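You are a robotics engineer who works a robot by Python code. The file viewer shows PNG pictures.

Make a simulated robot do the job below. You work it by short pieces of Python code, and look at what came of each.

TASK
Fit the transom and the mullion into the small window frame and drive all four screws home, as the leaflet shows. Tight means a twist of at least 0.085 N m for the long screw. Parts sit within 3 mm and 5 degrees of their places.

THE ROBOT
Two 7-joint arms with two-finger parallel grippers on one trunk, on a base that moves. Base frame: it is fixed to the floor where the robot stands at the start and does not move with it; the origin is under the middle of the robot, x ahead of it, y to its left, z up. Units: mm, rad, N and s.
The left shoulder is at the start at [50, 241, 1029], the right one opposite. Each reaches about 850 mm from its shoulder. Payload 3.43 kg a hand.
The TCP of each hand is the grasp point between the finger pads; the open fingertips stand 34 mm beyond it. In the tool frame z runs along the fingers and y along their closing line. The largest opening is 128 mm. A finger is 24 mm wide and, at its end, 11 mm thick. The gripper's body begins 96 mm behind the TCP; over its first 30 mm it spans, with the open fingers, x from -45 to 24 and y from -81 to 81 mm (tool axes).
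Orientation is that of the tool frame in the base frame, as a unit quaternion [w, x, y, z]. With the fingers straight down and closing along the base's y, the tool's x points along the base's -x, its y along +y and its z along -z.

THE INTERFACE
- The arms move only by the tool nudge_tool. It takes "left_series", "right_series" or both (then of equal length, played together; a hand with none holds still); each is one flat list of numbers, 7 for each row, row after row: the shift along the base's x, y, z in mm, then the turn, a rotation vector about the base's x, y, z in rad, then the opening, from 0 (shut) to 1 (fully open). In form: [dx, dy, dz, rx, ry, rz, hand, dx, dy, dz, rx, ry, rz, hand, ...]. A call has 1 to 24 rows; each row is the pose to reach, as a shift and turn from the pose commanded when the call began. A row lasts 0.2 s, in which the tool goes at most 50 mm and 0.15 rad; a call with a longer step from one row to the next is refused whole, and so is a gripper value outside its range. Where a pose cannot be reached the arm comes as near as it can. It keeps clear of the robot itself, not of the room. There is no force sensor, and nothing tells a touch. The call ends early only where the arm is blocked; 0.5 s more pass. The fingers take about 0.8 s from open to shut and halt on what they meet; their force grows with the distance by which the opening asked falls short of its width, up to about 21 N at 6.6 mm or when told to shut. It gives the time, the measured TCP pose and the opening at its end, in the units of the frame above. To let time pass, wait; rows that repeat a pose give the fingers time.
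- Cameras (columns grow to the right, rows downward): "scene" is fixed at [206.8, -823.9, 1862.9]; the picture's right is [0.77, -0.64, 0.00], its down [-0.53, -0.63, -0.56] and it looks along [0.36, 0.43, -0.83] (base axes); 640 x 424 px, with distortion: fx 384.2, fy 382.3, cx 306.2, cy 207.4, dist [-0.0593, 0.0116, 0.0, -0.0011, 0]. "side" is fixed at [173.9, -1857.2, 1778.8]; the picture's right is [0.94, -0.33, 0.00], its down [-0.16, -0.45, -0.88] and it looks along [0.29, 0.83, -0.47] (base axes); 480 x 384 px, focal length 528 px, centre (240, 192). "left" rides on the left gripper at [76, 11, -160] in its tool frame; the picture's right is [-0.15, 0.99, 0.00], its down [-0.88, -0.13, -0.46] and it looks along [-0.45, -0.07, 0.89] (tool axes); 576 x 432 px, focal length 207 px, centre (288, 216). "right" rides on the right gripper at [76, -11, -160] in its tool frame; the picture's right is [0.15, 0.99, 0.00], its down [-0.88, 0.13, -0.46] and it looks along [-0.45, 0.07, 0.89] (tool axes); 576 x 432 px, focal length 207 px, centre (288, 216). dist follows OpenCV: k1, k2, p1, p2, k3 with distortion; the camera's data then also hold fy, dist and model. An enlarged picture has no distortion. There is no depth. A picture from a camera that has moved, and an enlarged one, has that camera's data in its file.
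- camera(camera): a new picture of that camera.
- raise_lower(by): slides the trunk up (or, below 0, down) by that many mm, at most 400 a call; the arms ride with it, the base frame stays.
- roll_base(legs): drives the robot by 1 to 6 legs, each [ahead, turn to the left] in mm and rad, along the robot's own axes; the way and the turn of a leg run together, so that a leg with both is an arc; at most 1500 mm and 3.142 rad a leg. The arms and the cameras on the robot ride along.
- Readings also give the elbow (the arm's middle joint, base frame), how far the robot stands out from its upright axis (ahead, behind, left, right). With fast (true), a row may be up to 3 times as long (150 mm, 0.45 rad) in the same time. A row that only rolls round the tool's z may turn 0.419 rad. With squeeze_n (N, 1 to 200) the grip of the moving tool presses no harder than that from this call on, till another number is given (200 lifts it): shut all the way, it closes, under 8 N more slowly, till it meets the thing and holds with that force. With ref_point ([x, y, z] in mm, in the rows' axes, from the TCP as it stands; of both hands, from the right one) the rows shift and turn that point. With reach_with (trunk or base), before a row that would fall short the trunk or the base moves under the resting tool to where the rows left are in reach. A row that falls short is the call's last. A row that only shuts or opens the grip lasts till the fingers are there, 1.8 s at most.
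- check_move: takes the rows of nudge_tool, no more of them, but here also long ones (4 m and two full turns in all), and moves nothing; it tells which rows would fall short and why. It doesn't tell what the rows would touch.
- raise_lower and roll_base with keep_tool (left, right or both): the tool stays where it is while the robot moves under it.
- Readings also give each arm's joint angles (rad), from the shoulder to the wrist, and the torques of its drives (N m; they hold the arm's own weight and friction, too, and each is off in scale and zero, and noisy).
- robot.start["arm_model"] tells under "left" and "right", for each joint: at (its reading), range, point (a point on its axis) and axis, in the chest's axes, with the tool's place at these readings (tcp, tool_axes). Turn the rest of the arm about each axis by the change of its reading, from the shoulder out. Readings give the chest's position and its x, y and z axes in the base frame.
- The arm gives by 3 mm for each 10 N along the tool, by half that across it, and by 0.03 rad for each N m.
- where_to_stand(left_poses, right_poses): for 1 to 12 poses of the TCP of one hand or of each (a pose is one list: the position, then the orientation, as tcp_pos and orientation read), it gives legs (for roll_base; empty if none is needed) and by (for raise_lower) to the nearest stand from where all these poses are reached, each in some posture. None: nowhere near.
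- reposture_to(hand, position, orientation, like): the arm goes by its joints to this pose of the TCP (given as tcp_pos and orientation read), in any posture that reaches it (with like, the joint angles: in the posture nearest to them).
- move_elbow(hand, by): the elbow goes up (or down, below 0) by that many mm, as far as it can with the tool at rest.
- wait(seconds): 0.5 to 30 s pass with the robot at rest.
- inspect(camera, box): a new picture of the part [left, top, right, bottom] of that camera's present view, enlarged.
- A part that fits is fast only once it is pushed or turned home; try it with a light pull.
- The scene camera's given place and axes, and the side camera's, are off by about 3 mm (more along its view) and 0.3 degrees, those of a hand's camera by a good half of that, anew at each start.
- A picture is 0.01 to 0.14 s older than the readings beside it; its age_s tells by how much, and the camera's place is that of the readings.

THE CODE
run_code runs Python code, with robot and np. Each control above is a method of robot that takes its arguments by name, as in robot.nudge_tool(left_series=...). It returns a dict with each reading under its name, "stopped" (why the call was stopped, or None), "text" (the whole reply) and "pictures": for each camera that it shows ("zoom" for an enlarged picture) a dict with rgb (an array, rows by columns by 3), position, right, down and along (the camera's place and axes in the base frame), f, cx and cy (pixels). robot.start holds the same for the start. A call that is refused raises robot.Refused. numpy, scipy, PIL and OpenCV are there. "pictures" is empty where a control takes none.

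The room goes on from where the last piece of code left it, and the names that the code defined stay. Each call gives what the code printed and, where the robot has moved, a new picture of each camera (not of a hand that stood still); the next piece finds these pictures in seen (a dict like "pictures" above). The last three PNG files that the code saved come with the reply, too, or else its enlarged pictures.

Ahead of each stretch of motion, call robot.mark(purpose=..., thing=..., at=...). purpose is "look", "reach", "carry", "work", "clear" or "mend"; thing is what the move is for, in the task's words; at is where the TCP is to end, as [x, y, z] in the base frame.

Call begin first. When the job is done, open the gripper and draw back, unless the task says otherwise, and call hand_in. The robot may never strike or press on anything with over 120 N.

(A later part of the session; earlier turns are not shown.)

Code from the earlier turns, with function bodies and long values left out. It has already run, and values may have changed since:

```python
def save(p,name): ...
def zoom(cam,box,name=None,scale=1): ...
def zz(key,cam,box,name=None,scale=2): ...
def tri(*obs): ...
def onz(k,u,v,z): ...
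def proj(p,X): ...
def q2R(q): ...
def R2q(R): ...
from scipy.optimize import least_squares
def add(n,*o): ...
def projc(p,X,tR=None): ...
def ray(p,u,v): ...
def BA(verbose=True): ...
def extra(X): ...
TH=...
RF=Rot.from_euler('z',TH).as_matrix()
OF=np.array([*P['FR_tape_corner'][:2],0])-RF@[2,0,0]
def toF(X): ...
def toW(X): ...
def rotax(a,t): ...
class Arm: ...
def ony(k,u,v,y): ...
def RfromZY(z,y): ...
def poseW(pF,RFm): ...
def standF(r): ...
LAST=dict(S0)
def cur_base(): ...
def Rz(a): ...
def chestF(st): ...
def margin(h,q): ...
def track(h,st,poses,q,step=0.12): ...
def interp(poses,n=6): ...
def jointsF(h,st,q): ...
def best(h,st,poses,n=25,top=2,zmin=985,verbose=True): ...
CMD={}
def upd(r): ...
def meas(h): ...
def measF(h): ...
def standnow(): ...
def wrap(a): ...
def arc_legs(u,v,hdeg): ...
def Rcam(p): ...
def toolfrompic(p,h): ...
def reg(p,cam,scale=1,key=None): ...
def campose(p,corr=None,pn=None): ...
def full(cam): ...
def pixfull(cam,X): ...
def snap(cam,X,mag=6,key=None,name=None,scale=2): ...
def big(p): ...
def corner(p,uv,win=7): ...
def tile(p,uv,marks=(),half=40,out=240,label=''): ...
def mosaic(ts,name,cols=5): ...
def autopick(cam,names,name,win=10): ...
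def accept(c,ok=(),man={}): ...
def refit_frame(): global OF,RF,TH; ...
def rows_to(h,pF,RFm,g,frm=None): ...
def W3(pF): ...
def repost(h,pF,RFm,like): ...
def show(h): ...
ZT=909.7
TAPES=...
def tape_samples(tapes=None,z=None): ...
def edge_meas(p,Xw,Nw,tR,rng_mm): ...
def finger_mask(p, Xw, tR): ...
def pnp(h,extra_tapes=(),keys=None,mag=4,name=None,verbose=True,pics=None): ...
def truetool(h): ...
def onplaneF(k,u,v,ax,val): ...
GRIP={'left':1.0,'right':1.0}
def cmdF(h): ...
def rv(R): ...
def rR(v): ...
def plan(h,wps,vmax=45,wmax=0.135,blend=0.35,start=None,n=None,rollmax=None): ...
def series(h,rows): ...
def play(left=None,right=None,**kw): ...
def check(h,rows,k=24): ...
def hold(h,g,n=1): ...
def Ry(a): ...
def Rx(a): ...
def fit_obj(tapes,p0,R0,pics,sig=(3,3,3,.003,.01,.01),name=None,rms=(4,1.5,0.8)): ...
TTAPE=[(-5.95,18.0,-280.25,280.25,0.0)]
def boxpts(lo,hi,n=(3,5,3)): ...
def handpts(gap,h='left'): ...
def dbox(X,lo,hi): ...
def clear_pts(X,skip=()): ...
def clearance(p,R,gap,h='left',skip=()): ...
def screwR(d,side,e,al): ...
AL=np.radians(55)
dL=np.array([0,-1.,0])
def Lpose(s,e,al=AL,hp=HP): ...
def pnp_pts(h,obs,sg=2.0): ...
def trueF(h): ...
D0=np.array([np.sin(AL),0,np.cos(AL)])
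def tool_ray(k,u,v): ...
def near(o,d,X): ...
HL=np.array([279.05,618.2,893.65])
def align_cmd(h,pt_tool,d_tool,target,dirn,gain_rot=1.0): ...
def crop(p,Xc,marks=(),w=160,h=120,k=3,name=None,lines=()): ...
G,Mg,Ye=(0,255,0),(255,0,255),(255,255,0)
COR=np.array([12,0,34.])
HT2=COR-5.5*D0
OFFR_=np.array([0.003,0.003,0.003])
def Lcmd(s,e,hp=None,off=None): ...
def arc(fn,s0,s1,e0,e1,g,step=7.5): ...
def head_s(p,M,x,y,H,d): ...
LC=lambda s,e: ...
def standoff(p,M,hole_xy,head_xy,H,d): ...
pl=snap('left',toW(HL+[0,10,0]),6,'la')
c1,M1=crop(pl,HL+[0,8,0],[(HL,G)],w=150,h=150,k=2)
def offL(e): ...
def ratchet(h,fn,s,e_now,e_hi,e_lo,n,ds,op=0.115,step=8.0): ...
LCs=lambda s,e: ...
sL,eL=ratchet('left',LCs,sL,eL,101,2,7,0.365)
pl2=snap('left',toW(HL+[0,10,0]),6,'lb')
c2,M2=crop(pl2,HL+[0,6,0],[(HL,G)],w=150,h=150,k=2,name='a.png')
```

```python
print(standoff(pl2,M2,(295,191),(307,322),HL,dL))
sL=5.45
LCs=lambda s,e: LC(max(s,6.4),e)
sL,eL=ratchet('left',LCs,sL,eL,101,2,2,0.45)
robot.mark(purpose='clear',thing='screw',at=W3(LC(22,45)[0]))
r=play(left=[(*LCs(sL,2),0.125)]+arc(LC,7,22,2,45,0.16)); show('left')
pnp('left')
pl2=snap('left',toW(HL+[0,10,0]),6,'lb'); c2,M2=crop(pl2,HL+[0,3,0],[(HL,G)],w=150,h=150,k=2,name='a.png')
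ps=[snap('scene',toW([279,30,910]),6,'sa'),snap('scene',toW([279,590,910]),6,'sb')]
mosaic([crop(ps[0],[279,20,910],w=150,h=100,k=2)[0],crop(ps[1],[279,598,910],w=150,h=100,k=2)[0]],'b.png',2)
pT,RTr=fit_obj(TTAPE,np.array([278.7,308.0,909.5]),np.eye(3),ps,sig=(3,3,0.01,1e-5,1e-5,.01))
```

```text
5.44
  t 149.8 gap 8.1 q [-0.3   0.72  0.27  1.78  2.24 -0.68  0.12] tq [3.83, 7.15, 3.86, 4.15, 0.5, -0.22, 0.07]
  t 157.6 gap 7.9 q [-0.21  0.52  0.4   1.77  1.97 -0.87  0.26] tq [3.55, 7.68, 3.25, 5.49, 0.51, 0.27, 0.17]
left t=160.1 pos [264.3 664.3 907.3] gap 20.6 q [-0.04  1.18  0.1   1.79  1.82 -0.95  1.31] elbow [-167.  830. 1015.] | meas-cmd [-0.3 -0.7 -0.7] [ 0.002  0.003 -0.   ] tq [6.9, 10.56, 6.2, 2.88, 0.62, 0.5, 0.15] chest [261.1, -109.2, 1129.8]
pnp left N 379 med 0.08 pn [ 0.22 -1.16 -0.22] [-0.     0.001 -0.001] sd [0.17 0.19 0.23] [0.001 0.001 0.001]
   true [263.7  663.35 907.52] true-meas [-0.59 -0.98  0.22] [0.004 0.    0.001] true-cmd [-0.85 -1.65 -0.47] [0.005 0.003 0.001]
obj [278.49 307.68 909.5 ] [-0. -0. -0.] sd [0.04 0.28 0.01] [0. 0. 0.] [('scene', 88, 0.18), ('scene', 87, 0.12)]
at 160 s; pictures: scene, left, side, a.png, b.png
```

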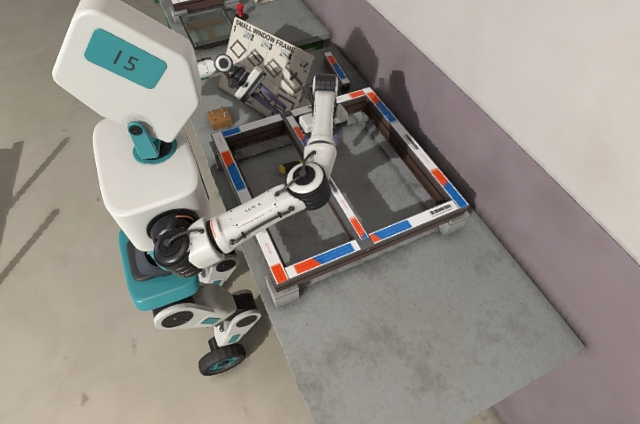

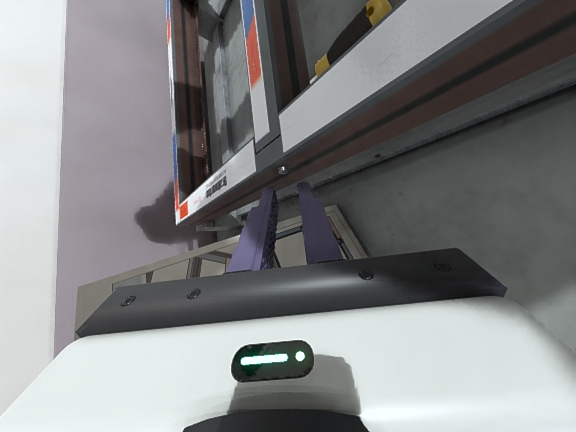

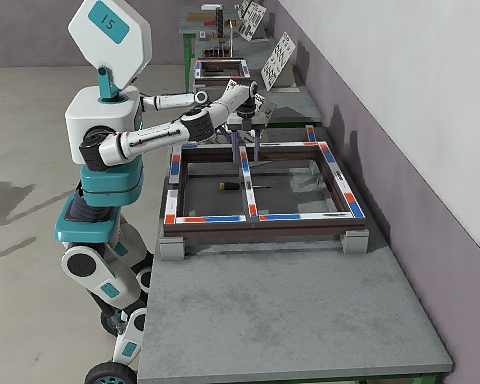

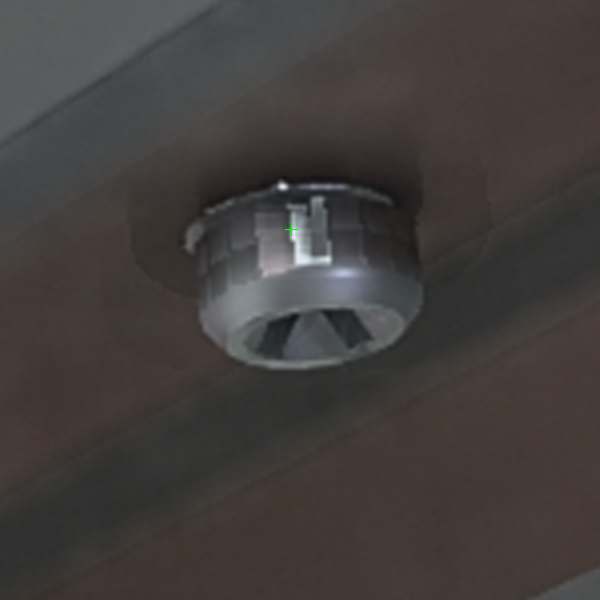

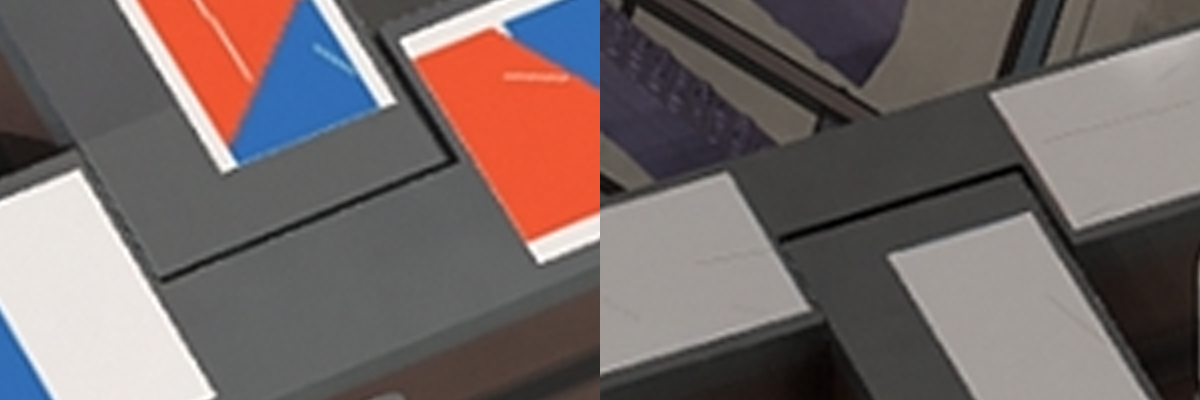

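```python
for n,o in {'tip':[('Lsd',591,588),('s7',1042,268),('d6',809,381)],'black':[('Lsd',589,568),('s7',985,285),('d6',756,380)]}.items():
    X,e=tri(*o); print(n,toF(X).round(2),e)
# axis from the silhouettes of shaft and handle
def mid(k,a,b): return (k,(a[0]+b[0])/2,(a[1]+b[1])/2)
def fit_axis(obs,x0):
    def res(x):
        r=[]
        for k,u,v in obs:
            o,d=ray(k,u,v); o=toF(o); d=d@RF; a=np.array([1,x[2],x[3]]); n=np.cross(a,d); n/=np.linalg.norm(n); r.append((np.array([300,x[0],x[1]])-o)@n)
        return r
    s=least_squares(res,x0); return s.x,np.round(s.fun,2)
x,e=fit_axis([('Lsd',589,568),('Lsd',576,440),mid('Lsd',(527,265),(593,265)),mid('Lsd',(549,420),(599,416)),('d6',756,380.5),('d6',470,372),mid('d6',(170,312),(168,421)),mid('d6',(438,326),(436,416)),('s7',985,285),('s7',668,378),mid('s7',(385,385),(427,526))],[454,792,0,-0.07])
print(x,e)
DA=np.array([1,x[2],x[3]]); DA/=np.linalg.norm(DA); DP=np.array([300,x[0],x[1]])
def onaxis(k,u,v):
    o,d=ray(k,u,v); o=toF(o); d=d@RF; s=np.linalg.lstsq(np.stack([DA,-d],1),o-DP,rcond=None)[0]; return s[0],np.linalg.norm(DP+DA*s[0]-o-d*s[1])
st_=onaxis('d6',809,381)[0]; DTIP=DP+DA*st_; print('tip',DTIP)
for uv in((108,364),(125,314),(150,309),(170,312),(220,311),(260,313),(300,317),(340,322),(379,329),(400,329),(435,326),(455,338),(461,372),(600,367),(756,371),(785,372)):
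    s,rad=onaxis('d6',*uv); print(uv,round(st_-s,1),round(rad,1))
pr=snap('right',toW([300,455,790]),3,'ra','a.png'); pr=snap('right',toW(DTIP),6,'rb'); 
mosaic([crop(pr,DTIP,[(DTIP,G)],w=100,h=60,k=3)[0],crop(snap('side',toW(DTIP),6),DTIP,[],w=50,h=30,k=6)[0]],'b.png',2)
```

```text
tip [392.06 454.55 785.  ] [1.1, 0.4, 0.7]
black [377.14 454.48 786.2 ] [0.1, 0.2, 0.1]
[454.985 790.566  -0.009  -0.054] [-0.19  0.17 -0.3   0.1   0.27 -0.31  0.09 -0.38 -0.03  0.12  0.38]
tip [392.617 454.137 785.601]
(108, 364) 205.4 0.2
(125, 314) 200.8 14.9
(150, 309) 193.5 16.5
(170, 312) 187.7 15.8
(220, 311) 173.1 16.4
(260, 313) 161.5 16.1
(300, 317) 149.8 15.2
(340, 322) 138.1 14.0
(379, 329) 126.6 12.2
(400, 329) 120.5 12.4
(435, 326) 110.3 13.5
(455, 338) 104.3 10.1
(461, 372) 102.3 0.2
(600, 367) 61.6 2.6
(756, 371) 15.7 2.5
(785, 372) 7.1 2.4
at 160 s; pictures: a.png, b.png
```

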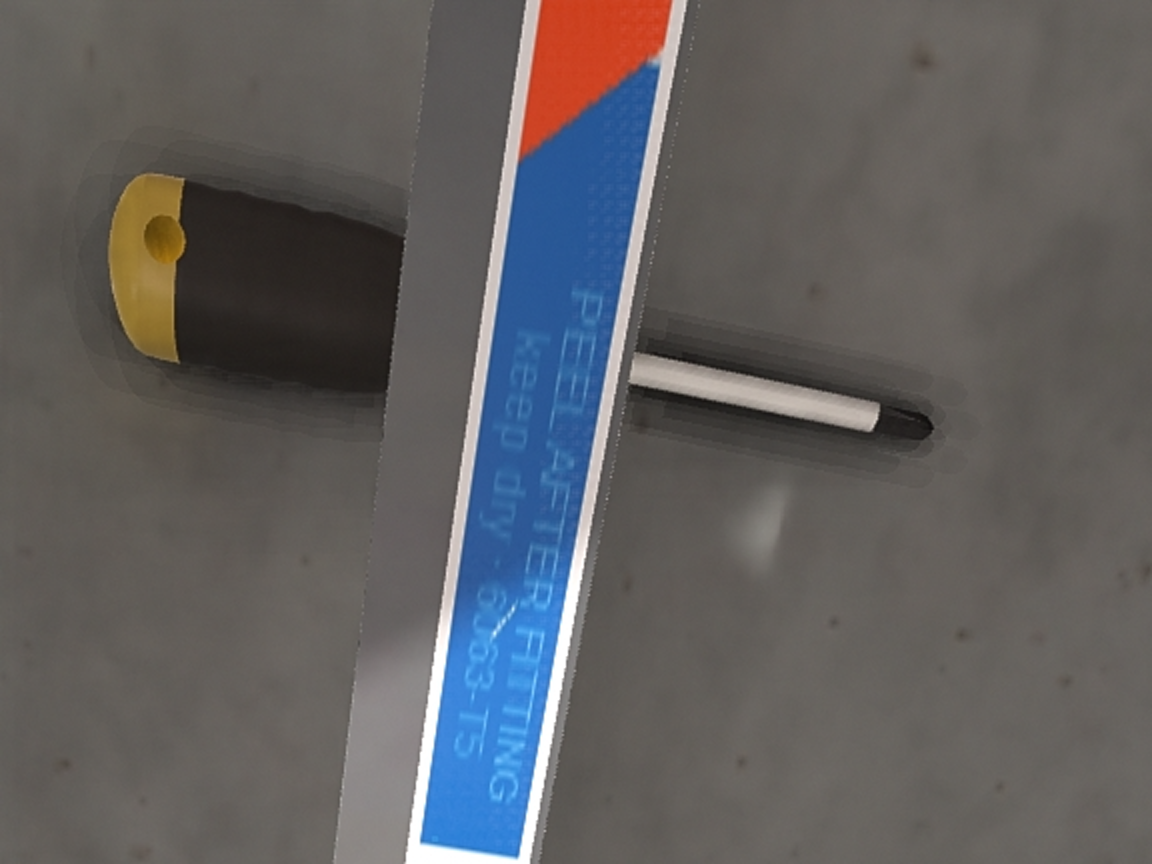

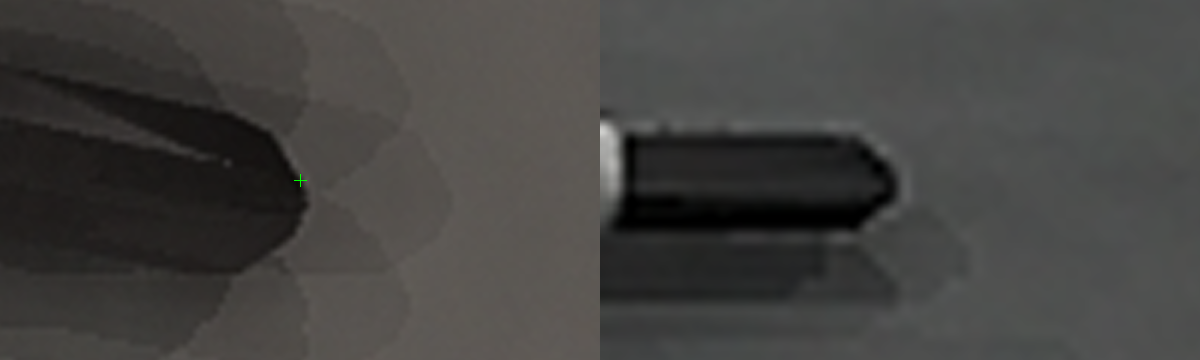

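```python
PROF=[(0,0.5),(4,2.5),(50,2.6),(100,2.6),(104,10),(110,13.5),(126,12.3),(150,15.3),(165,16.3),(194,16.5),(201,14.5),(205,9)]
def driver_pts(tip,a,skip_tip=8):
    a=np.asarray(a,float); b=np.cross(a,[0,0,1.]); b/=np.linalg.norm(b); c=np.cross(a,b)
    return np.array([tip-a*s+r*(b*np.cos(t)+c*np.sin(t)) for s,r in PROF if s>=skip_tip for t in np.linspace(0,2*np.pi,12,endpoint=False)])
def axisR(d,side,e,al):
    d=np.array(d,float); d/=np.linalg.norm(d); side=np.array(side,float); side-=d*(side@d); side/=np.linalg.norm(side)
    up=np.array([0,0,1.]); up=up-d*(up@d)-side*(up@side); up/=np.linalg.norm(up)
    w=side*np.cos(e)-up*np.sin(e); z=np.cos(al)*d+np.sin(al)*w; x=np.sin(al)*d-np.cos(al)*w; return np.stack([x,np.cross(z,x),z],1)
def drvpose(tip,d,side,e,al,L=165,Gz=24):
    R=axisR(d,side,np.radians(e),np.radians(al)); a=np.array([np.sin(np.radians(al)),0,np.cos(np.radians(al))]); return np.asarray(tip)-R@(np.array([0,0,Gz])+L*a),R
for al in(65,72,80):
  for tl in(0,4,7):
    t=np.radians(tl); d=np.array([0.85*np.sin(t),-np.cos(t),-0.52*np.sin(t)]); tip=HL+[0,6,0]
    print(al,tl,'driver',clear_pts(driver_pts(tip,d,20)),[(e,clearance(*drvpose(tip,d,[1,0,0],e,al),33,'right')[1]) for e in(-10,0,10,60,70,80,90)])
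```

```text
65 0 driver (-2.6, 'leaf') [(-10, (3.7, 'block')), (0, (1.4, 'block')), (10, (18.6, 'block')), (60, (19.9, 'leaf')), (70, (13.2, 'leaf')), (80, (6.6, 'leaf')), (90, (-0.5, 'leaf'))]
65 4 driver (10.3, 'leaf') [(-10, (-0.8, 'block')), (0, (-4.3, 'block')), (10, (22.0, 'block')), (60, (32.5, 'leaf')), (70, (25.6, 'leaf')), (80, (18.9, 'leaf')), (90, (7.0, 'leaf'))]
65 7 driver (20.0, 'leaf') [(-10, (-5.9, 'block')), (0, (1.0, 'block')), (10, (26.3, 'block')), (60, (42.1, 'leaf')), (70, (35.2, 'leaf')), (80, (28.3, 'leaf')), (90, (19.1, 'leaf'))]
72 0 driver (-2.6, 'leaf') [(-10, (-9.8, 'block')), (0, (-3.8, 'block')), (10, (18.2, 'block')), (60, (23.3, 'leaf')), (70, (16.4, 'leaf')), (80, (9.5, 'leaf')), (90, (0.1, 'leaf'))]
72 4 driver (10.3, 'leaf') [(-10, (-12.0, 'block')), (0, (-5.1, 'block')), (10, (21.6, 'block')), (60, (35.8, 'leaf')), (70, (28.7, 'leaf')), (80, (21.6, 'leaf')), (90, (14.7, 'leaf'))]
72 7 driver (20.0, 'leaf') [(-10, (-8.8, 'block')), (0, (-0.4, 'block')), (10, (25.9, 'block')), (60, (45.3, 'leaf')), (70, (38.1, 'leaf')), (80, (30.9, 'leaf')), (90, (23.9, 'leaf'))]
80 0 driver (-2.6, 'leaf') [(-10, (-20.3, 'block')), (0, (-6.4, 'block')), (10, (18.6, 'block')), (60, (27.0, 'leaf')), (70, (19.8, 'leaf')), (80, (12.6, 'leaf')), (90, (5.6, 'leaf'))]
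80 4 driver (10.3, 'leaf') [(-10, (-17.6, 'block')), (0, (-6.0, 'block')), (10, (21.1, 'block')), (60, (39.2, 'leaf')), (70, (31.9, 'leaf')), (80, (24.5, 'leaf')), (90, (17.2, 'leaf'))]
80 7 driver (20.0, 'leaf') [(-10, (-9.4, 'block')), (0, (-2.0, 'block')), (10, (24.8, 'block')), (60, (48.6, 'leaf')), (70, (41.1, 'leaf')), (80, (33.6, 'leaf')), (90, (26.3, 'leaf'))]
at 160 s; pictures: none, as the robot has not moved
```

```python
robot.mark(purpose='work',thing='screw',at=W3(LCs(5,2)[0]))
def headpic(h,H,s=4.2,d=None,w=90,hh=80,k=3):
    p=snap(h,toW(H),6); 
    t,R=p['tool']; Xc=toF(t+R@(COR-4.2*D0)); return crop(p,Xc,w=w,h=hh,k=k)[0]
ims=[]
r=play(left=arc(LC,22,9,45,90,0.125,8)[:-1]+arc(LC,8,6.4,92,101,0.125,4)+[(*LC(6.4,101),0.0)]); ims.append(headpic('left',HL)); show('left')
r=play(left=arc(LC,6.4,6.4,101,2,0.0,8)); ims.append(headpic('left',HL)); show('left')
mosaic(ims,'a.png',2)
```

```text
left t=163.1 pos [282.2 648.2 913.2] gap 8.1 q [ 1.14  0.81 -0.74  0.96  1.69 -1.92  1.78] elbow [  23.  759. 1046.] | meas-cmd [-0.8 -1.3 -0. ] [-0.005 -0.003  0.002] tq [14.7, 3.02, 4.66, 2.96, 0.83, -0.22, 0.05] chest [261.8, -108.4, 1128.1]
left t=166.8 pos [258.7 646.8 894.6] gap 8.0 q [-0.31  0.78  0.23  1.77  2.35 -0.64  0.03] elbow [-233.  762.  914.] | meas-cmd [ 0.1 -2.5  0.5] [ 0.001 -0.002 -0.001] tq [3.81, 8.06, 5.21, 4.56, 0.74, -0.1, 0.05] chest [262.0, -108.7, 1129.5]
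at 167 s; pictures: scene, left, side, a.png
```

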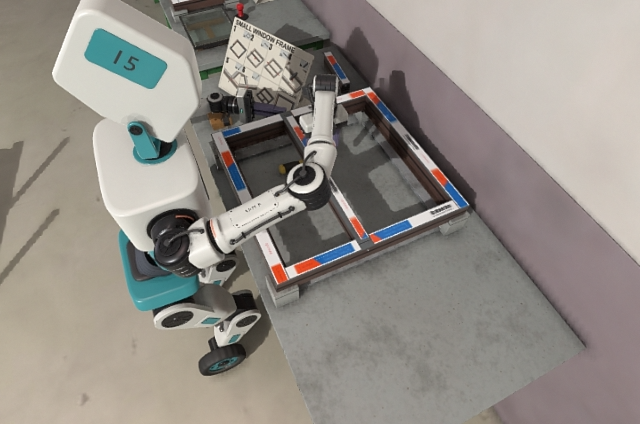

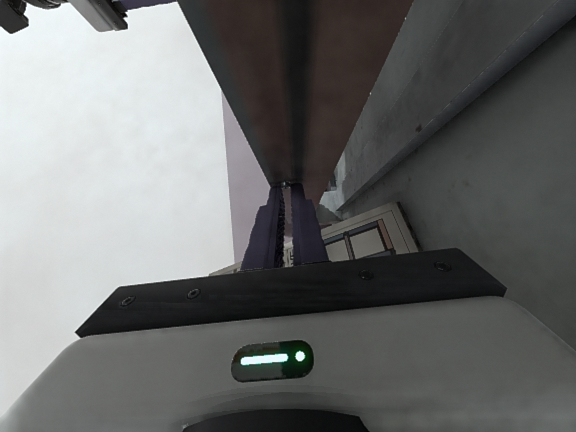

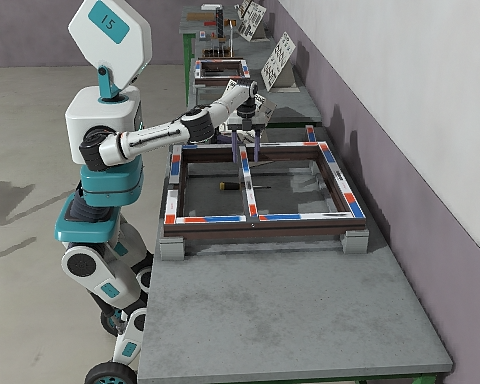

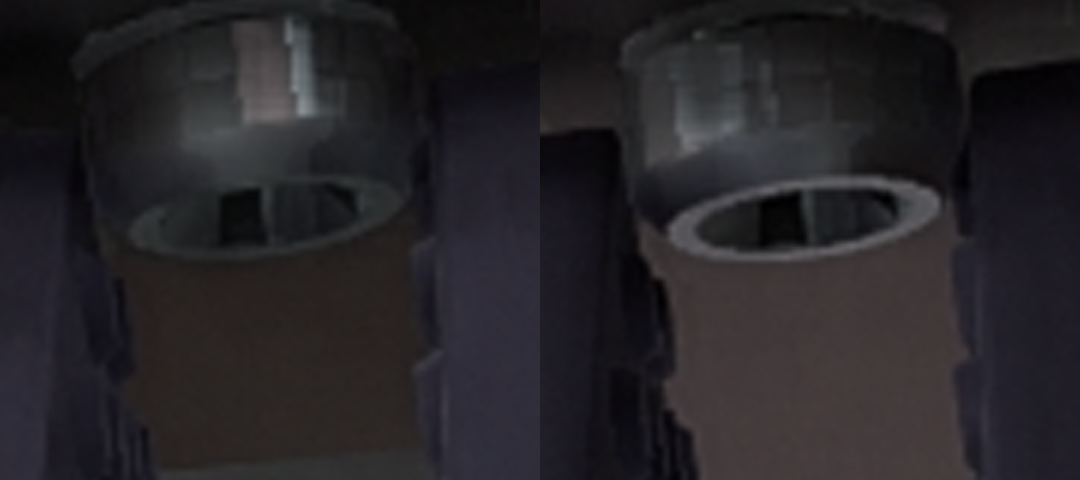

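```python
ims=[]
r=play(left=[(*LC(6.6,2),0.115)]+arc(LC,6.6,6.4,2,101,0.115,8)+[(*LC(6.4,101),0.0)]); ims.append(headpic('left',HL,hh=100))
r=play(left=arc(LC,6.4,6.6,101,2,0.0,8)); ims.append(headpic('left',HL,hh=100)); show('left')
mosaic(ims,'a.png',2)
def transom_now():
    ps=[snap('scene',toW([279,30,910]),6,'sa'),snap('scene',toW([279,590,910]),6,'sb')]
    mosaic([crop(ps[0],[279,20,910],w=150,h=100,k=2)[0],crop(ps[1],[279,598,910],w=150,h=100,k=2)[0]],'b.png',2)
    return fit_obj(TTAPE,np.array([278.7,308.0,909.5]),np.eye(3),ps,sig=(3,3,0.01,1e-5,1e-5,.01))
transom_now();
```

```text
left t=175.2 pos [260.2 649.  894.7] gap 7.7 q [-0.29  0.73  0.26  1.77  2.26 -0.68  0.09] elbow [-231.  753.  900.] | meas-cmd [ 1.6 -0.5  0.6] [-0.002 -0.006 -0.003] tq [2.58, 8.56, 4.6, 4.44, 0.46, -0.03, 0.12] chest [262.7, -108.5, 1127.7]
obj [278.9  307.82 909.5 ] [-0. -0.  0.] sd [0.04 0.28 0.01] [0. 0. 0.] [('scene', 87, 0.18), ('scene', 87, 0.13)]
at 175 s; pictures: scene, side, a.png, b.png
```

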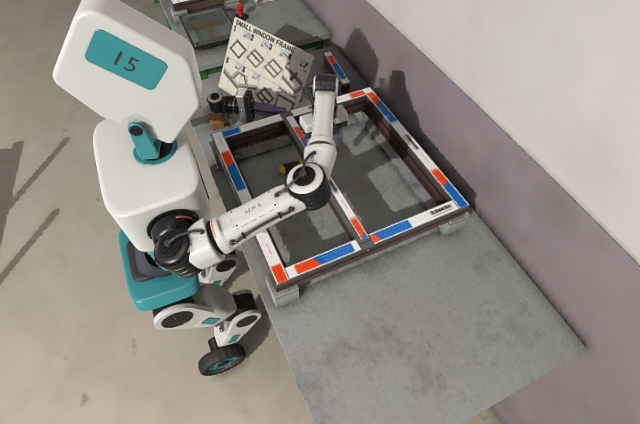

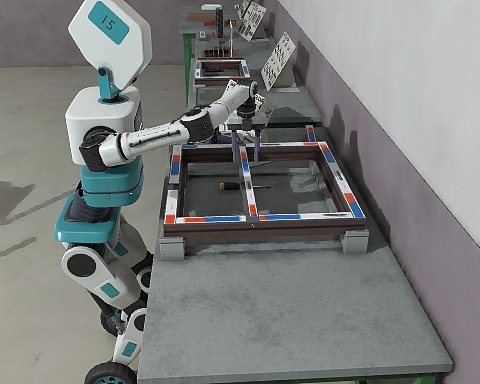

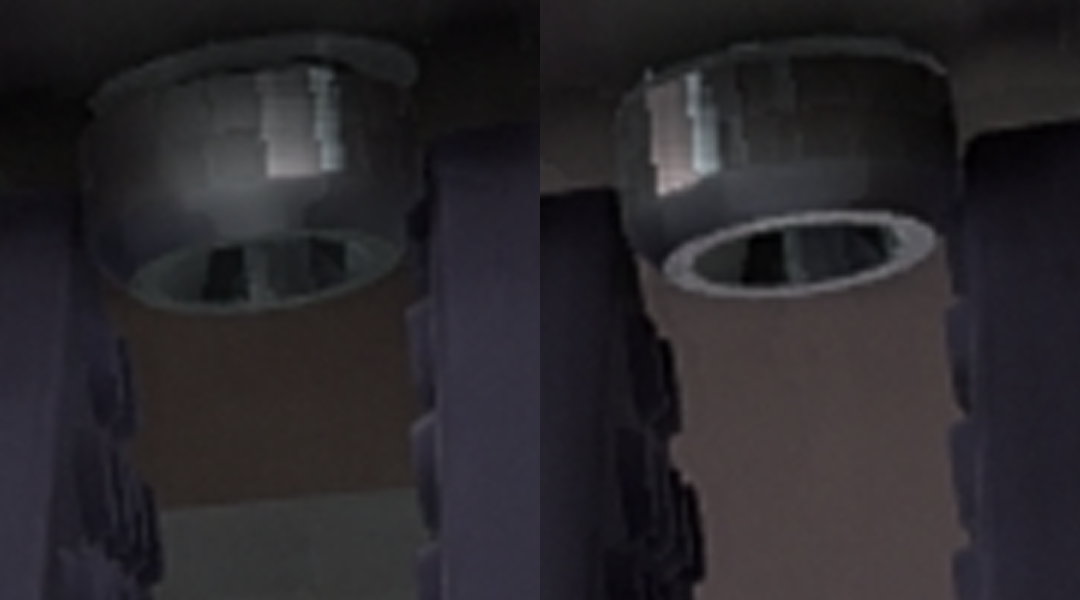

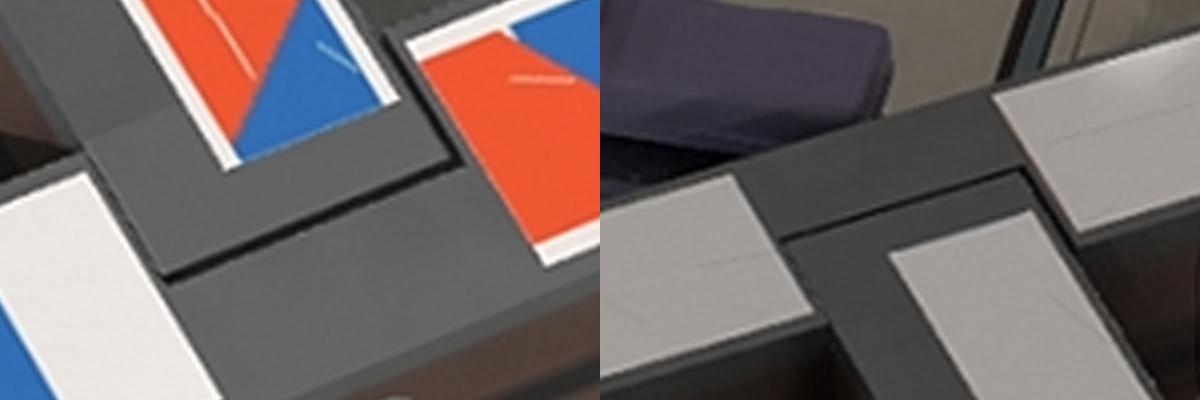

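```python
ims=[]
r=play(left=[(*LC(6.6,2),0.115)]+arc(LC,6.6,6.2,2,101,0.115,8)+[(*LC(6.2,101),0.0)]); ims.append(headpic('left',HL,hh=100))
r=play(left=arc(LC,6.2,6.4,101,36,0.0,8)); ims.append(headpic('left',HL,hh=100)); show('left')
mosaic(ims,'a.png',2)
FPTS={'scene':[(279,18),(230,598),(20,18),(620,18),(620,598),(20,598),(20,248)],'side':[(279,18),(20,18),(620,18)]}
def frame_now(apply=True):
    global TH,RF,OF
    ps=[snap(c,toW([u,v,ZT]),6) for c in FPTS for u,v in FPTS[c]]
    ctr=np.array([320,308,0]); T2=[(a-320,b-320,c-308,d-308) for a,b,c,d in TAPES[:7]]
    p,R=fit_obj(T2,ctr.astype(float),np.eye(3),ps,sig=(1,1,.01,1e-6,1e-6,.003),rms=(2,.8))
    if apply:
        o=toW(p-R@ctr); TH+=rv(R)[2]; RF=Rz(TH); OF=np.array([o[0],o[1],0])
OF0,TH0=OF.copy(),TH
frame_now(); transom_now();
```

```text
left t=182.8 pos [262.8 646.3 904.6] gap 7.7 q [-0.3   1.6  -0.09  1.88  2.65 -0.36  0.62] elbow [-162.  852. 1133.] | meas-cmd [ 0.4 -3.1 -0.9] [ 0.003 -0.005  0.008] tq [7.77, 10.79, 6.49, 1.22, 0.67, -0.29, 0.02] chest [261.6, -108.9, 1131.9]
obj [320.2  307.29   0.  ] [ 0. -0.  0.] sd [0.03 0.03 0.01] [0. 0. 0.] [('scene', 214, 0.19), ('scene', 262, 0.24), ('scene', 199, 0.24), ('scene', 245, 0.22), ('scene', 236, 0.43), ('scene', 251, 0.15), ('scene', 102, 0.21), ('side', 148, 0.31), ('side', 229, 0.22), ('side', 242, 0.17)]
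obj [278.67 308.59 909.5 ] [-0.    -0.    -0.001] sd [0.04 0.28 0.01] [0. 0. 0.] [('scene', 87, 0.16), ('scene', 89, 0.14)]
at 183 s; pictures: scene, left, side, a.png, b.png
```

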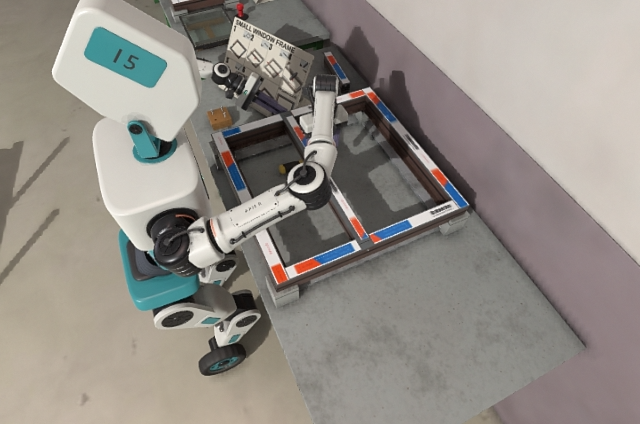

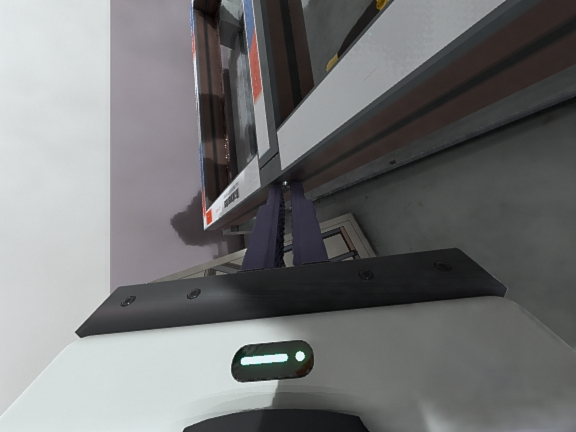

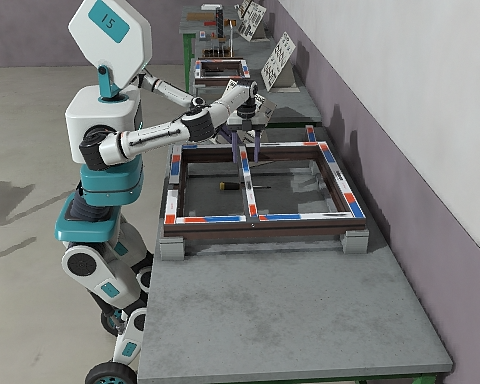

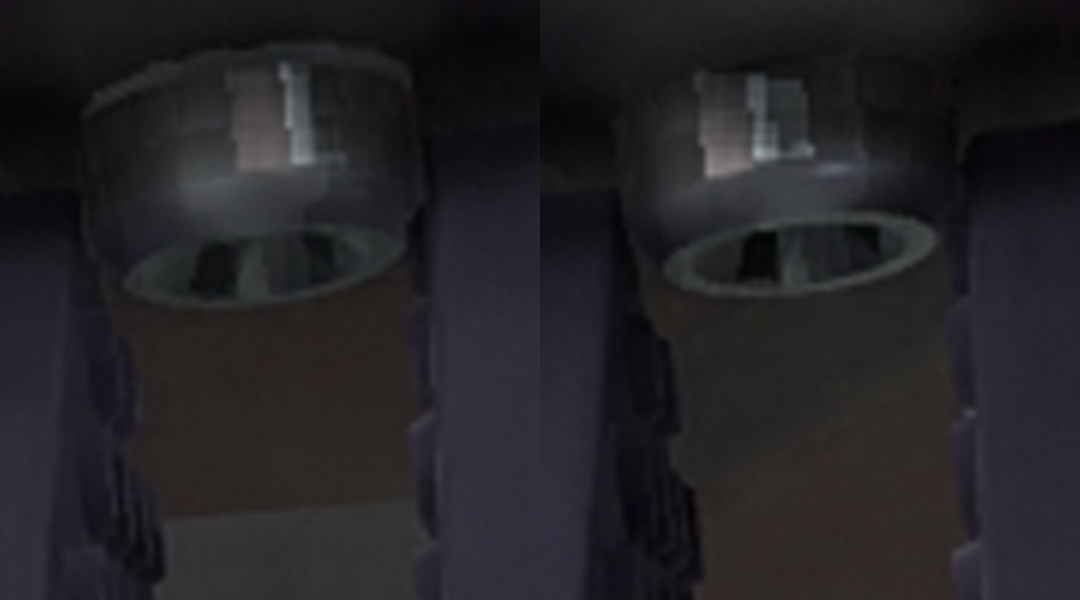

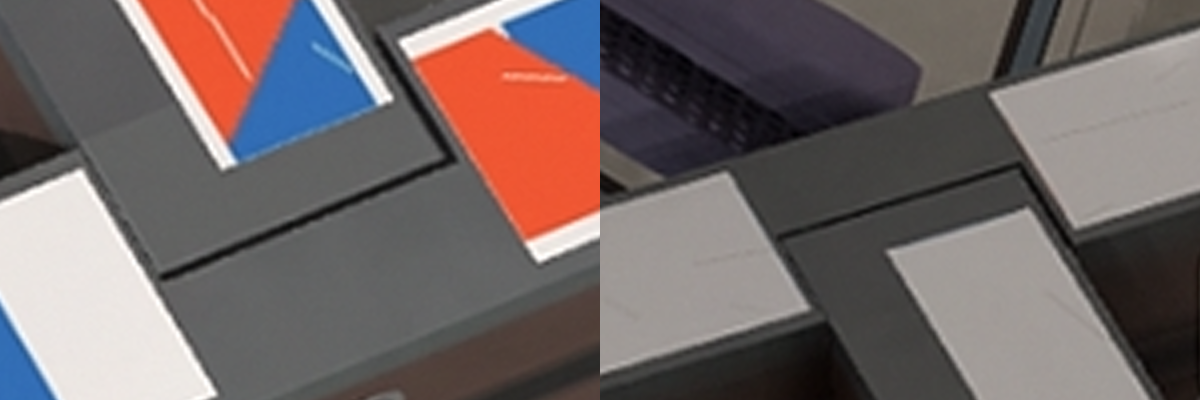

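```python
r=play(left=arc(LC,6.8,7.0,36,3,0.0,6)); ims.append(headpic('left',HL,hh=100)); show('left')
mosaic(ims[1:],'a.png',2)
```

```text
left t=183.6 pos [262.4 648.7 904.3] gap 7.7 q [-0.14  1.6  -0.29  1.88  2.88 -0.33  0.34] elbow [-169.  855. 1133.] | meas-cmd [ 3.8 -1.3  9.9] [0.008 0.509 0.   ] tq [7.55, 9.99, 7.55, 1.15, 0.66, -0.19, 0.17] chest [261.2, -108.7, 1131.8]
at 184 s; pictures: scene, left, side, a.png
```

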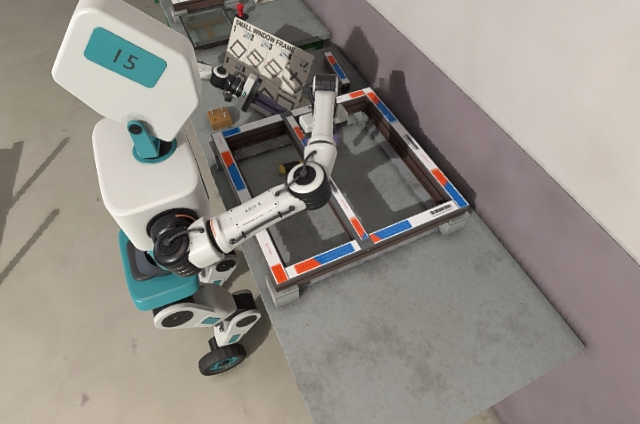

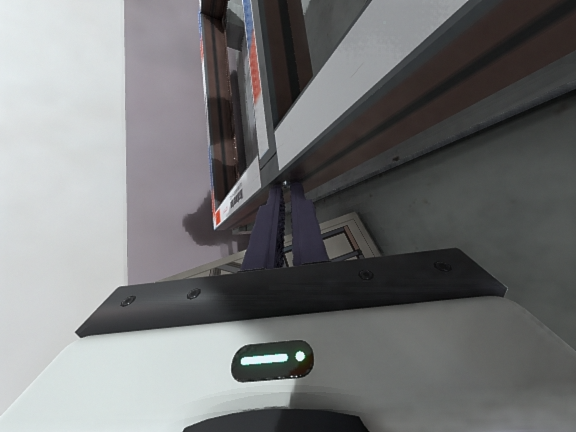

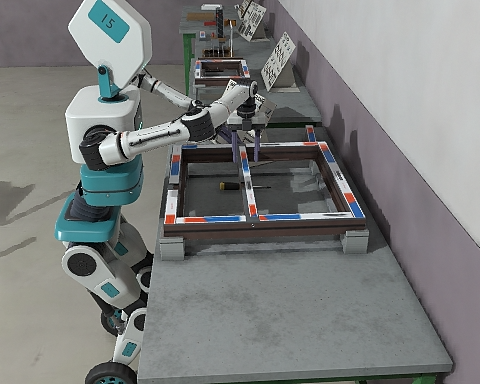

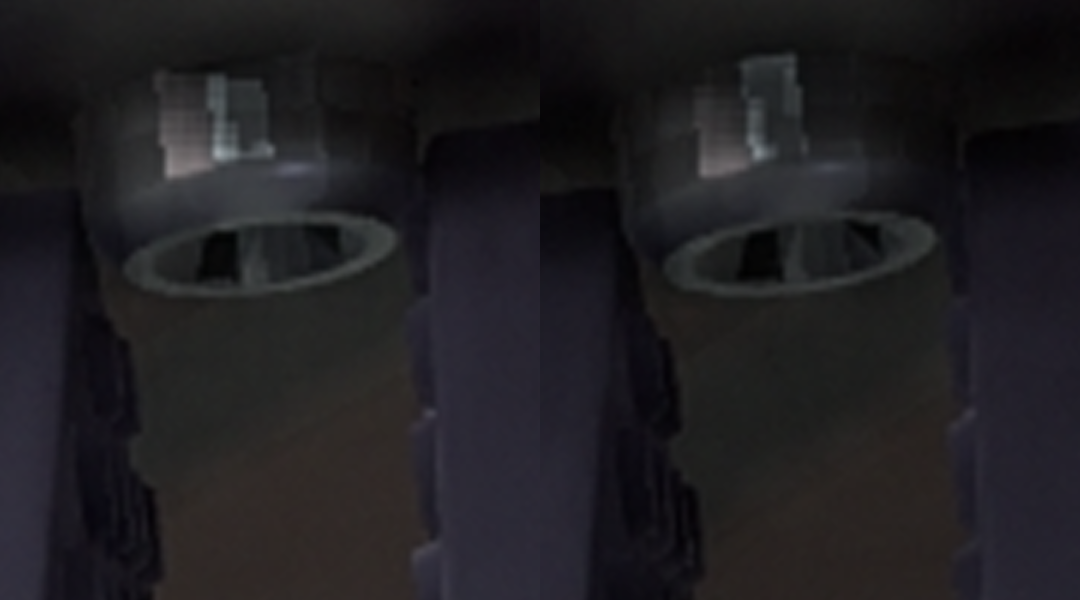

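```python
print(r['text']); print([k for k in r.keys()])
```

```text
t: 183.6
left_tcp_pos: [831.5, 93.8, 904.3]
left_orientation: [0.071, -0.388, 0.753, -0.526]
left_finger_gap: 7.7
left_joint angles: [-0.145, 1.602, -0.293, 1.883, 2.878, -0.328, 0.339]
left_joint torques: [7.55, 9.99, 7.55, 1.15, 0.66, -0.19, 0.17]
left_elbow: [470.6, 407.3, 1133.0]
left hand out of reach, approached as far as the arm can: row 2 (row 2: joint 5 at its end (1 is at the shoulder); short by 2.0 mm and 0.07 rad)
right_tcp_pos: [756.8, -238.1, 1005.5]
right_orientation: [-0.002, 0.795, 0.606, 0.002]
right_finger_gap: 64.1
right_joint angles: [1.831, 0.084, -1.613, 1.143, -1.323, 1.656, -0.501]
right_joint torques: [14.95, 0.93, 5.53, -1.68, 0.05, -0.16, -0.02]
right_elbow: [535.5, -439.2, 1210.1]
left joints allow a turn about the tool's z of: [3.316, -2.618]
trunk travel left (down, up): [-300.0, 101.0]
robot x, y, heading: [261.3, -109.9, -0.266]
stands out: [577.0, 280.0, 608.0, 309.0]
chest position: [261.2, -108.7, 1131.8]
chest axes: [[0.9649, -0.2626, -0.0002], [0.2626, 0.9649, -0.0001], [0.0002, 0.0, 1.0]]
['stopped', 'text', 't', 'left_tcp_pos', 'left_orientation', 'left_finger_gap', 'left_joint angles', 'left_joint torques', 'left_elbow', 'left hand out of reach, approached as far as the arm can', 'right_tcp_pos', 'right_orientation', 'right_finger_gap', 'right_joint angles', 'right_joint torques', 'right_elbow', "left joints allow a turn about the tool's z of", 'trunk travel left (down, up)', 'robot x, y, heading', 'stands out', 'chest position', 'chest axes', 'pictures']
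at 184 s; pictures: none, as the robot has not moved
```

```python
def play(left=None,right=None,**kw):
    A={h:list(r) for h,r in(('left',left),('right',right)) if r}
    N=max(len(r) for r in A.values())
    for h in A: A[h]+=[A[h][-1]]*(N-len(A[h]))
    nch=int(np.ceil(N/24)); ch=int(np.ceil(N/nch))
    for i in range(0,N,ch):
        r=upd(robot.nudge_tool(**{h+'_series':series(h,A[h][i:i+ch]) for h in A},**kw))
        for h in A:
            p,R,g=A[h][i:i+ch][-1]; CMD[h]=(toW(p),RF@R); GRIP[h]=g
        odd=[l for l in r['text'].split('\n') if any(w in l for w in('out of reach','short','blocked','stopped','backed'))]
        if odd or r.get('stopped'):
            print('!!',odd); r['stopped']=r.get('stopped') or odd[0]
            for h in A: CMD[h]=meas(h)
            return r
    return r
pnp('left'); t,R=trueF('left'); CMD['left']=(toW(t-offL(32)-[0,-0.5,0]),RF@rR(-OFFR_)@R); print('grip point',t+R@HT2)
w=R[:,2]-np.cos(AL)*dL; e_now=np.degrees(np.arctan2(-w[2],w[0])); print(e_now)
r=play(left=[(*LC(7.2,e_now),0.125)])
r=upd(robot.move_elbow(hand='left',by=-150)); show('left')
ims=[]
r=play(left=arc(LC,7.2,6.6,e_now,101,0.125,8)); pnp('left'); t,R=trueF('left'); print('grip point',t+R@HT2); show('left')
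ims.append(headpic('left',HL,hh=100)); mosaic(ims,'a.png',1)
```

```text
pnp left N 542 med 0.08 pn [ 0.05 -2.05  0.85] [-0.001  0.    -0.002] sd [0.22 0.18 0.13] [0.001 0.001 0.001]
   true [262.28 647.95 903.79] true-meas [-0.1  -0.73 -0.51] [ 0.001 -0.001  0.001] true-cmd [ 3.67 -1.98  9.35] [0.008 0.509 0.001]
grip point [280.014 624.121 892.592]
32.16544014919519
left t=184.9 pos [262.5 648.1 905.8] gap 15.5 q [-0.14  1.57 -0.3   1.87  2.88 -0.34  0.31] elbow [-164.  854. 1131.] | meas-cmd [ 0.9 -2.1  1.4] [-0.006 -0.003 -0.001] tq [6.76, 10.21, 6.41, 1.02, 0.5, -0.12, 0.17] chest [262.7, -108.8, 1141.4]
pnp left N 619 med 0.21 pn [-0.53 -0.94 -0.05] [0.001 0.003 0.   ] sd [0.05 0.07 0.16] [0.001 0.001 0.   ]
   true [282.87 648.75 915.25] true-meas [-0.03 -0.4  -0.55] [-0.001  0.    -0.001] true-cmd [-0.18 -0.93  2.02] [-0.001  0.002  0.003]
grip point [278.885 624.844 894.752]
left t=187.4 pos [282.9 649.1 915.8] gap 15.5 q [ 1.13  0.82 -0.79  0.96  1.71 -1.88  1.77] elbow [  24.  761. 1061.] | meas-cmd [-0.2 -0.5  2.6] [0.    0.002 0.004] tq [13.85, 4.41, 4.81, 3.52, 0.75, -0.03, 0.15] chest [262.6, -108.8, 1141.7]
at 187 s; pictures: scene, left, side, a.png
```

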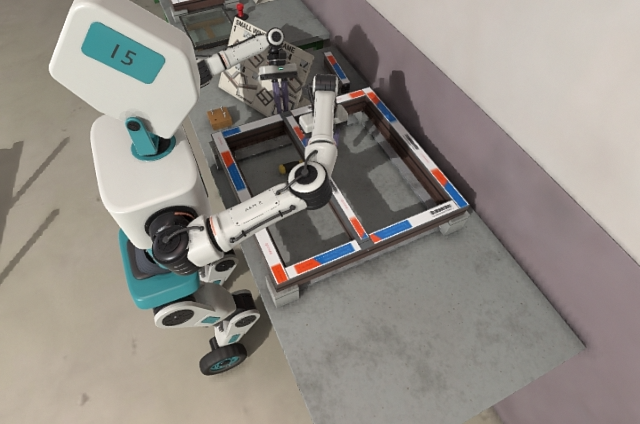

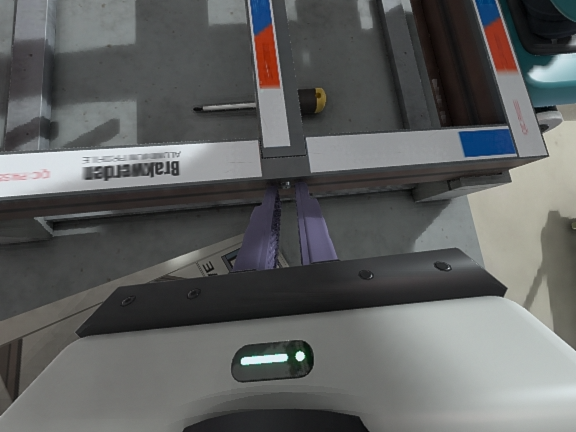

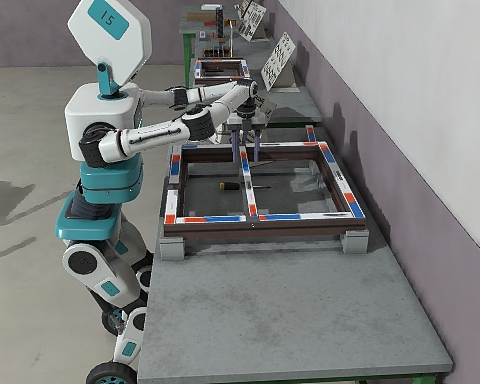

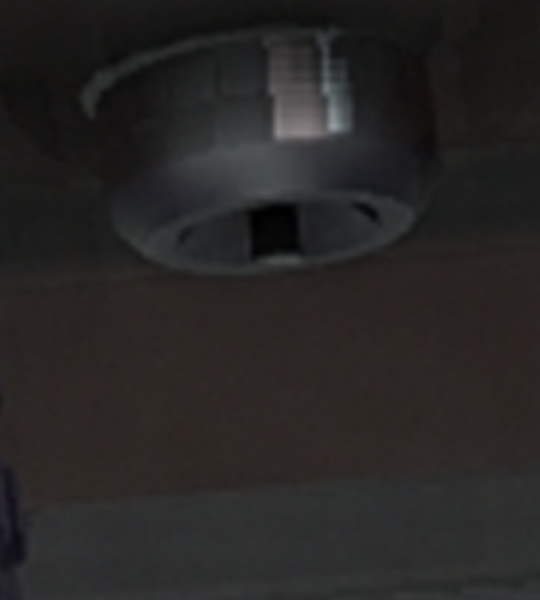

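```python
CMD['left']=(CMD['left'][0]+[0,0,1.0],CMD['left'][1])
ims=[]
r=play(left=[(*LC(6.3,101),0.125),(*LC(6.3,101),0.0)]); ims.append(headpic('left',HL,hh=100))
r=play(left=arc(LC,6.3,6.5,101,51,0.0,7)); ims.append(headpic('left',HL,hh=100)); show('left')
mosaic(ims,'a.png',2)
```

```text
left t=190.5 pos [266.4 649.6 909.3] gap 7.9 q [ 0.31  1.41 -0.45  1.78  2.02 -0.77  1.33] elbow [-151.  848. 1092.] | meas-cmd [ 0.2  0.1 -0.1] [-0.004 -0.006  0.008] tq [9.07, 9.62, 7.86, 2.04, 1.03, 0.31, 0.17] chest [262.9, -108.8, 1141.5]
at 190 s; pictures: scene, left, side, a.png
```

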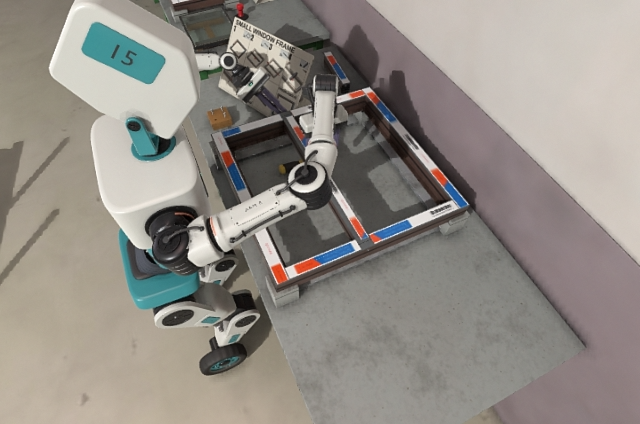

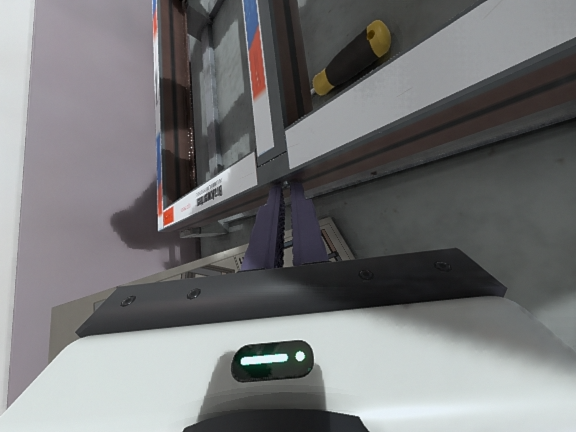

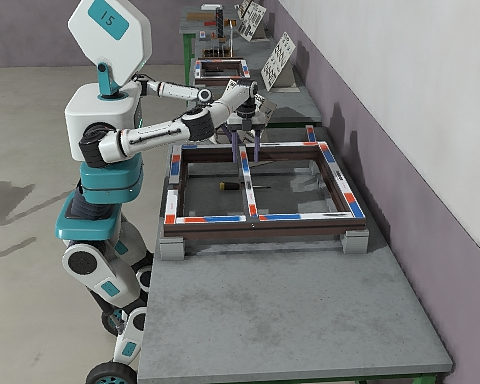

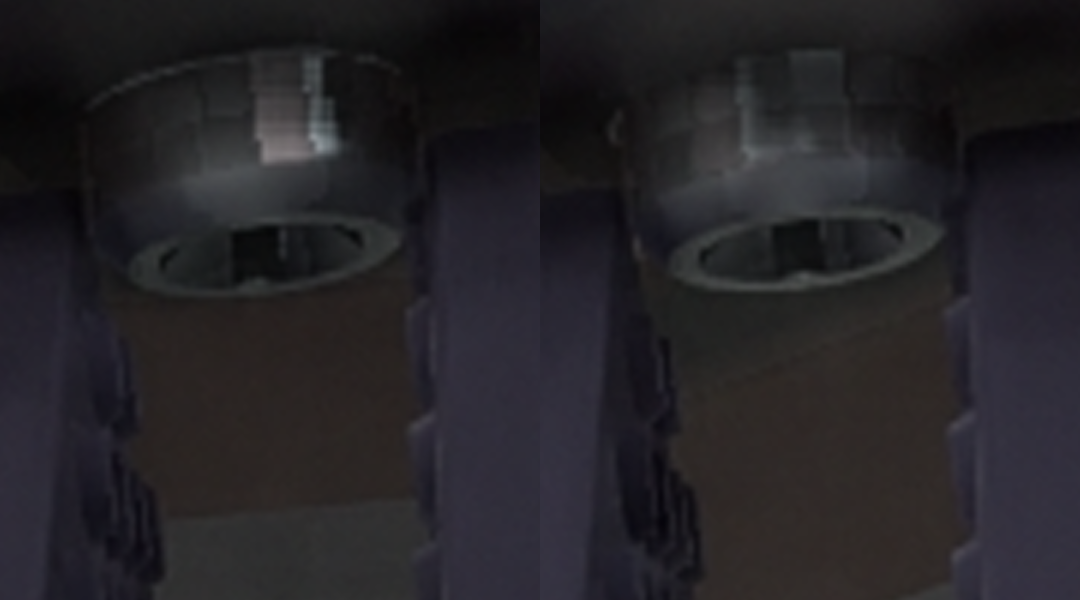

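```python
r=play(left=arc(LC,6.5,6.7,51,3,0.0,7)); ims.append(headpic('left',HL,hh=100)); show('left')
mosaic(ims[1:],'a.png',2); frame_now(); transom_now();
```

```text
left t=192.8 pos [258.2 648.1 895.1] gap 7.9 q [-0.33  0.81  0.19  1.75  2.43 -0.61 -0.03] elbow [-235.  771.  936.] | meas-cmd [-0.4 -1.5  0.7] [-0.003 -0.002  0.005] tq [4.87, 8.2, 4.95, 5.91, 0.85, -0.67, 0.11] chest [261.9, -108.5, 1140.9]
obj [319.83 308.15   0.  ] [0.    0.    0.001] sd [0.03 0.03 0.01] [0. 0. 0.] [('scene', 215, 0.21), ('scene', 260, 0.42), ('scene', 195, 0.22), ('scene', 241, 0.26), ('scene', 237, 0.42), ('scene', 250, 0.19), ('scene', 108, 0.25), ('side', 147, 0.27), ('side', 229, 0.23), ('side', 234, 0.17)]
obj [278.55 308.58 909.5 ] [-0. -0. -0.] sd [0.04 0.28 0.01] [0. 0. 0.] [('scene', 87, 0.17), ('scene', 90, 0.14)]
at 193 s; pictures: scene, left, side, a.png, b.png
```

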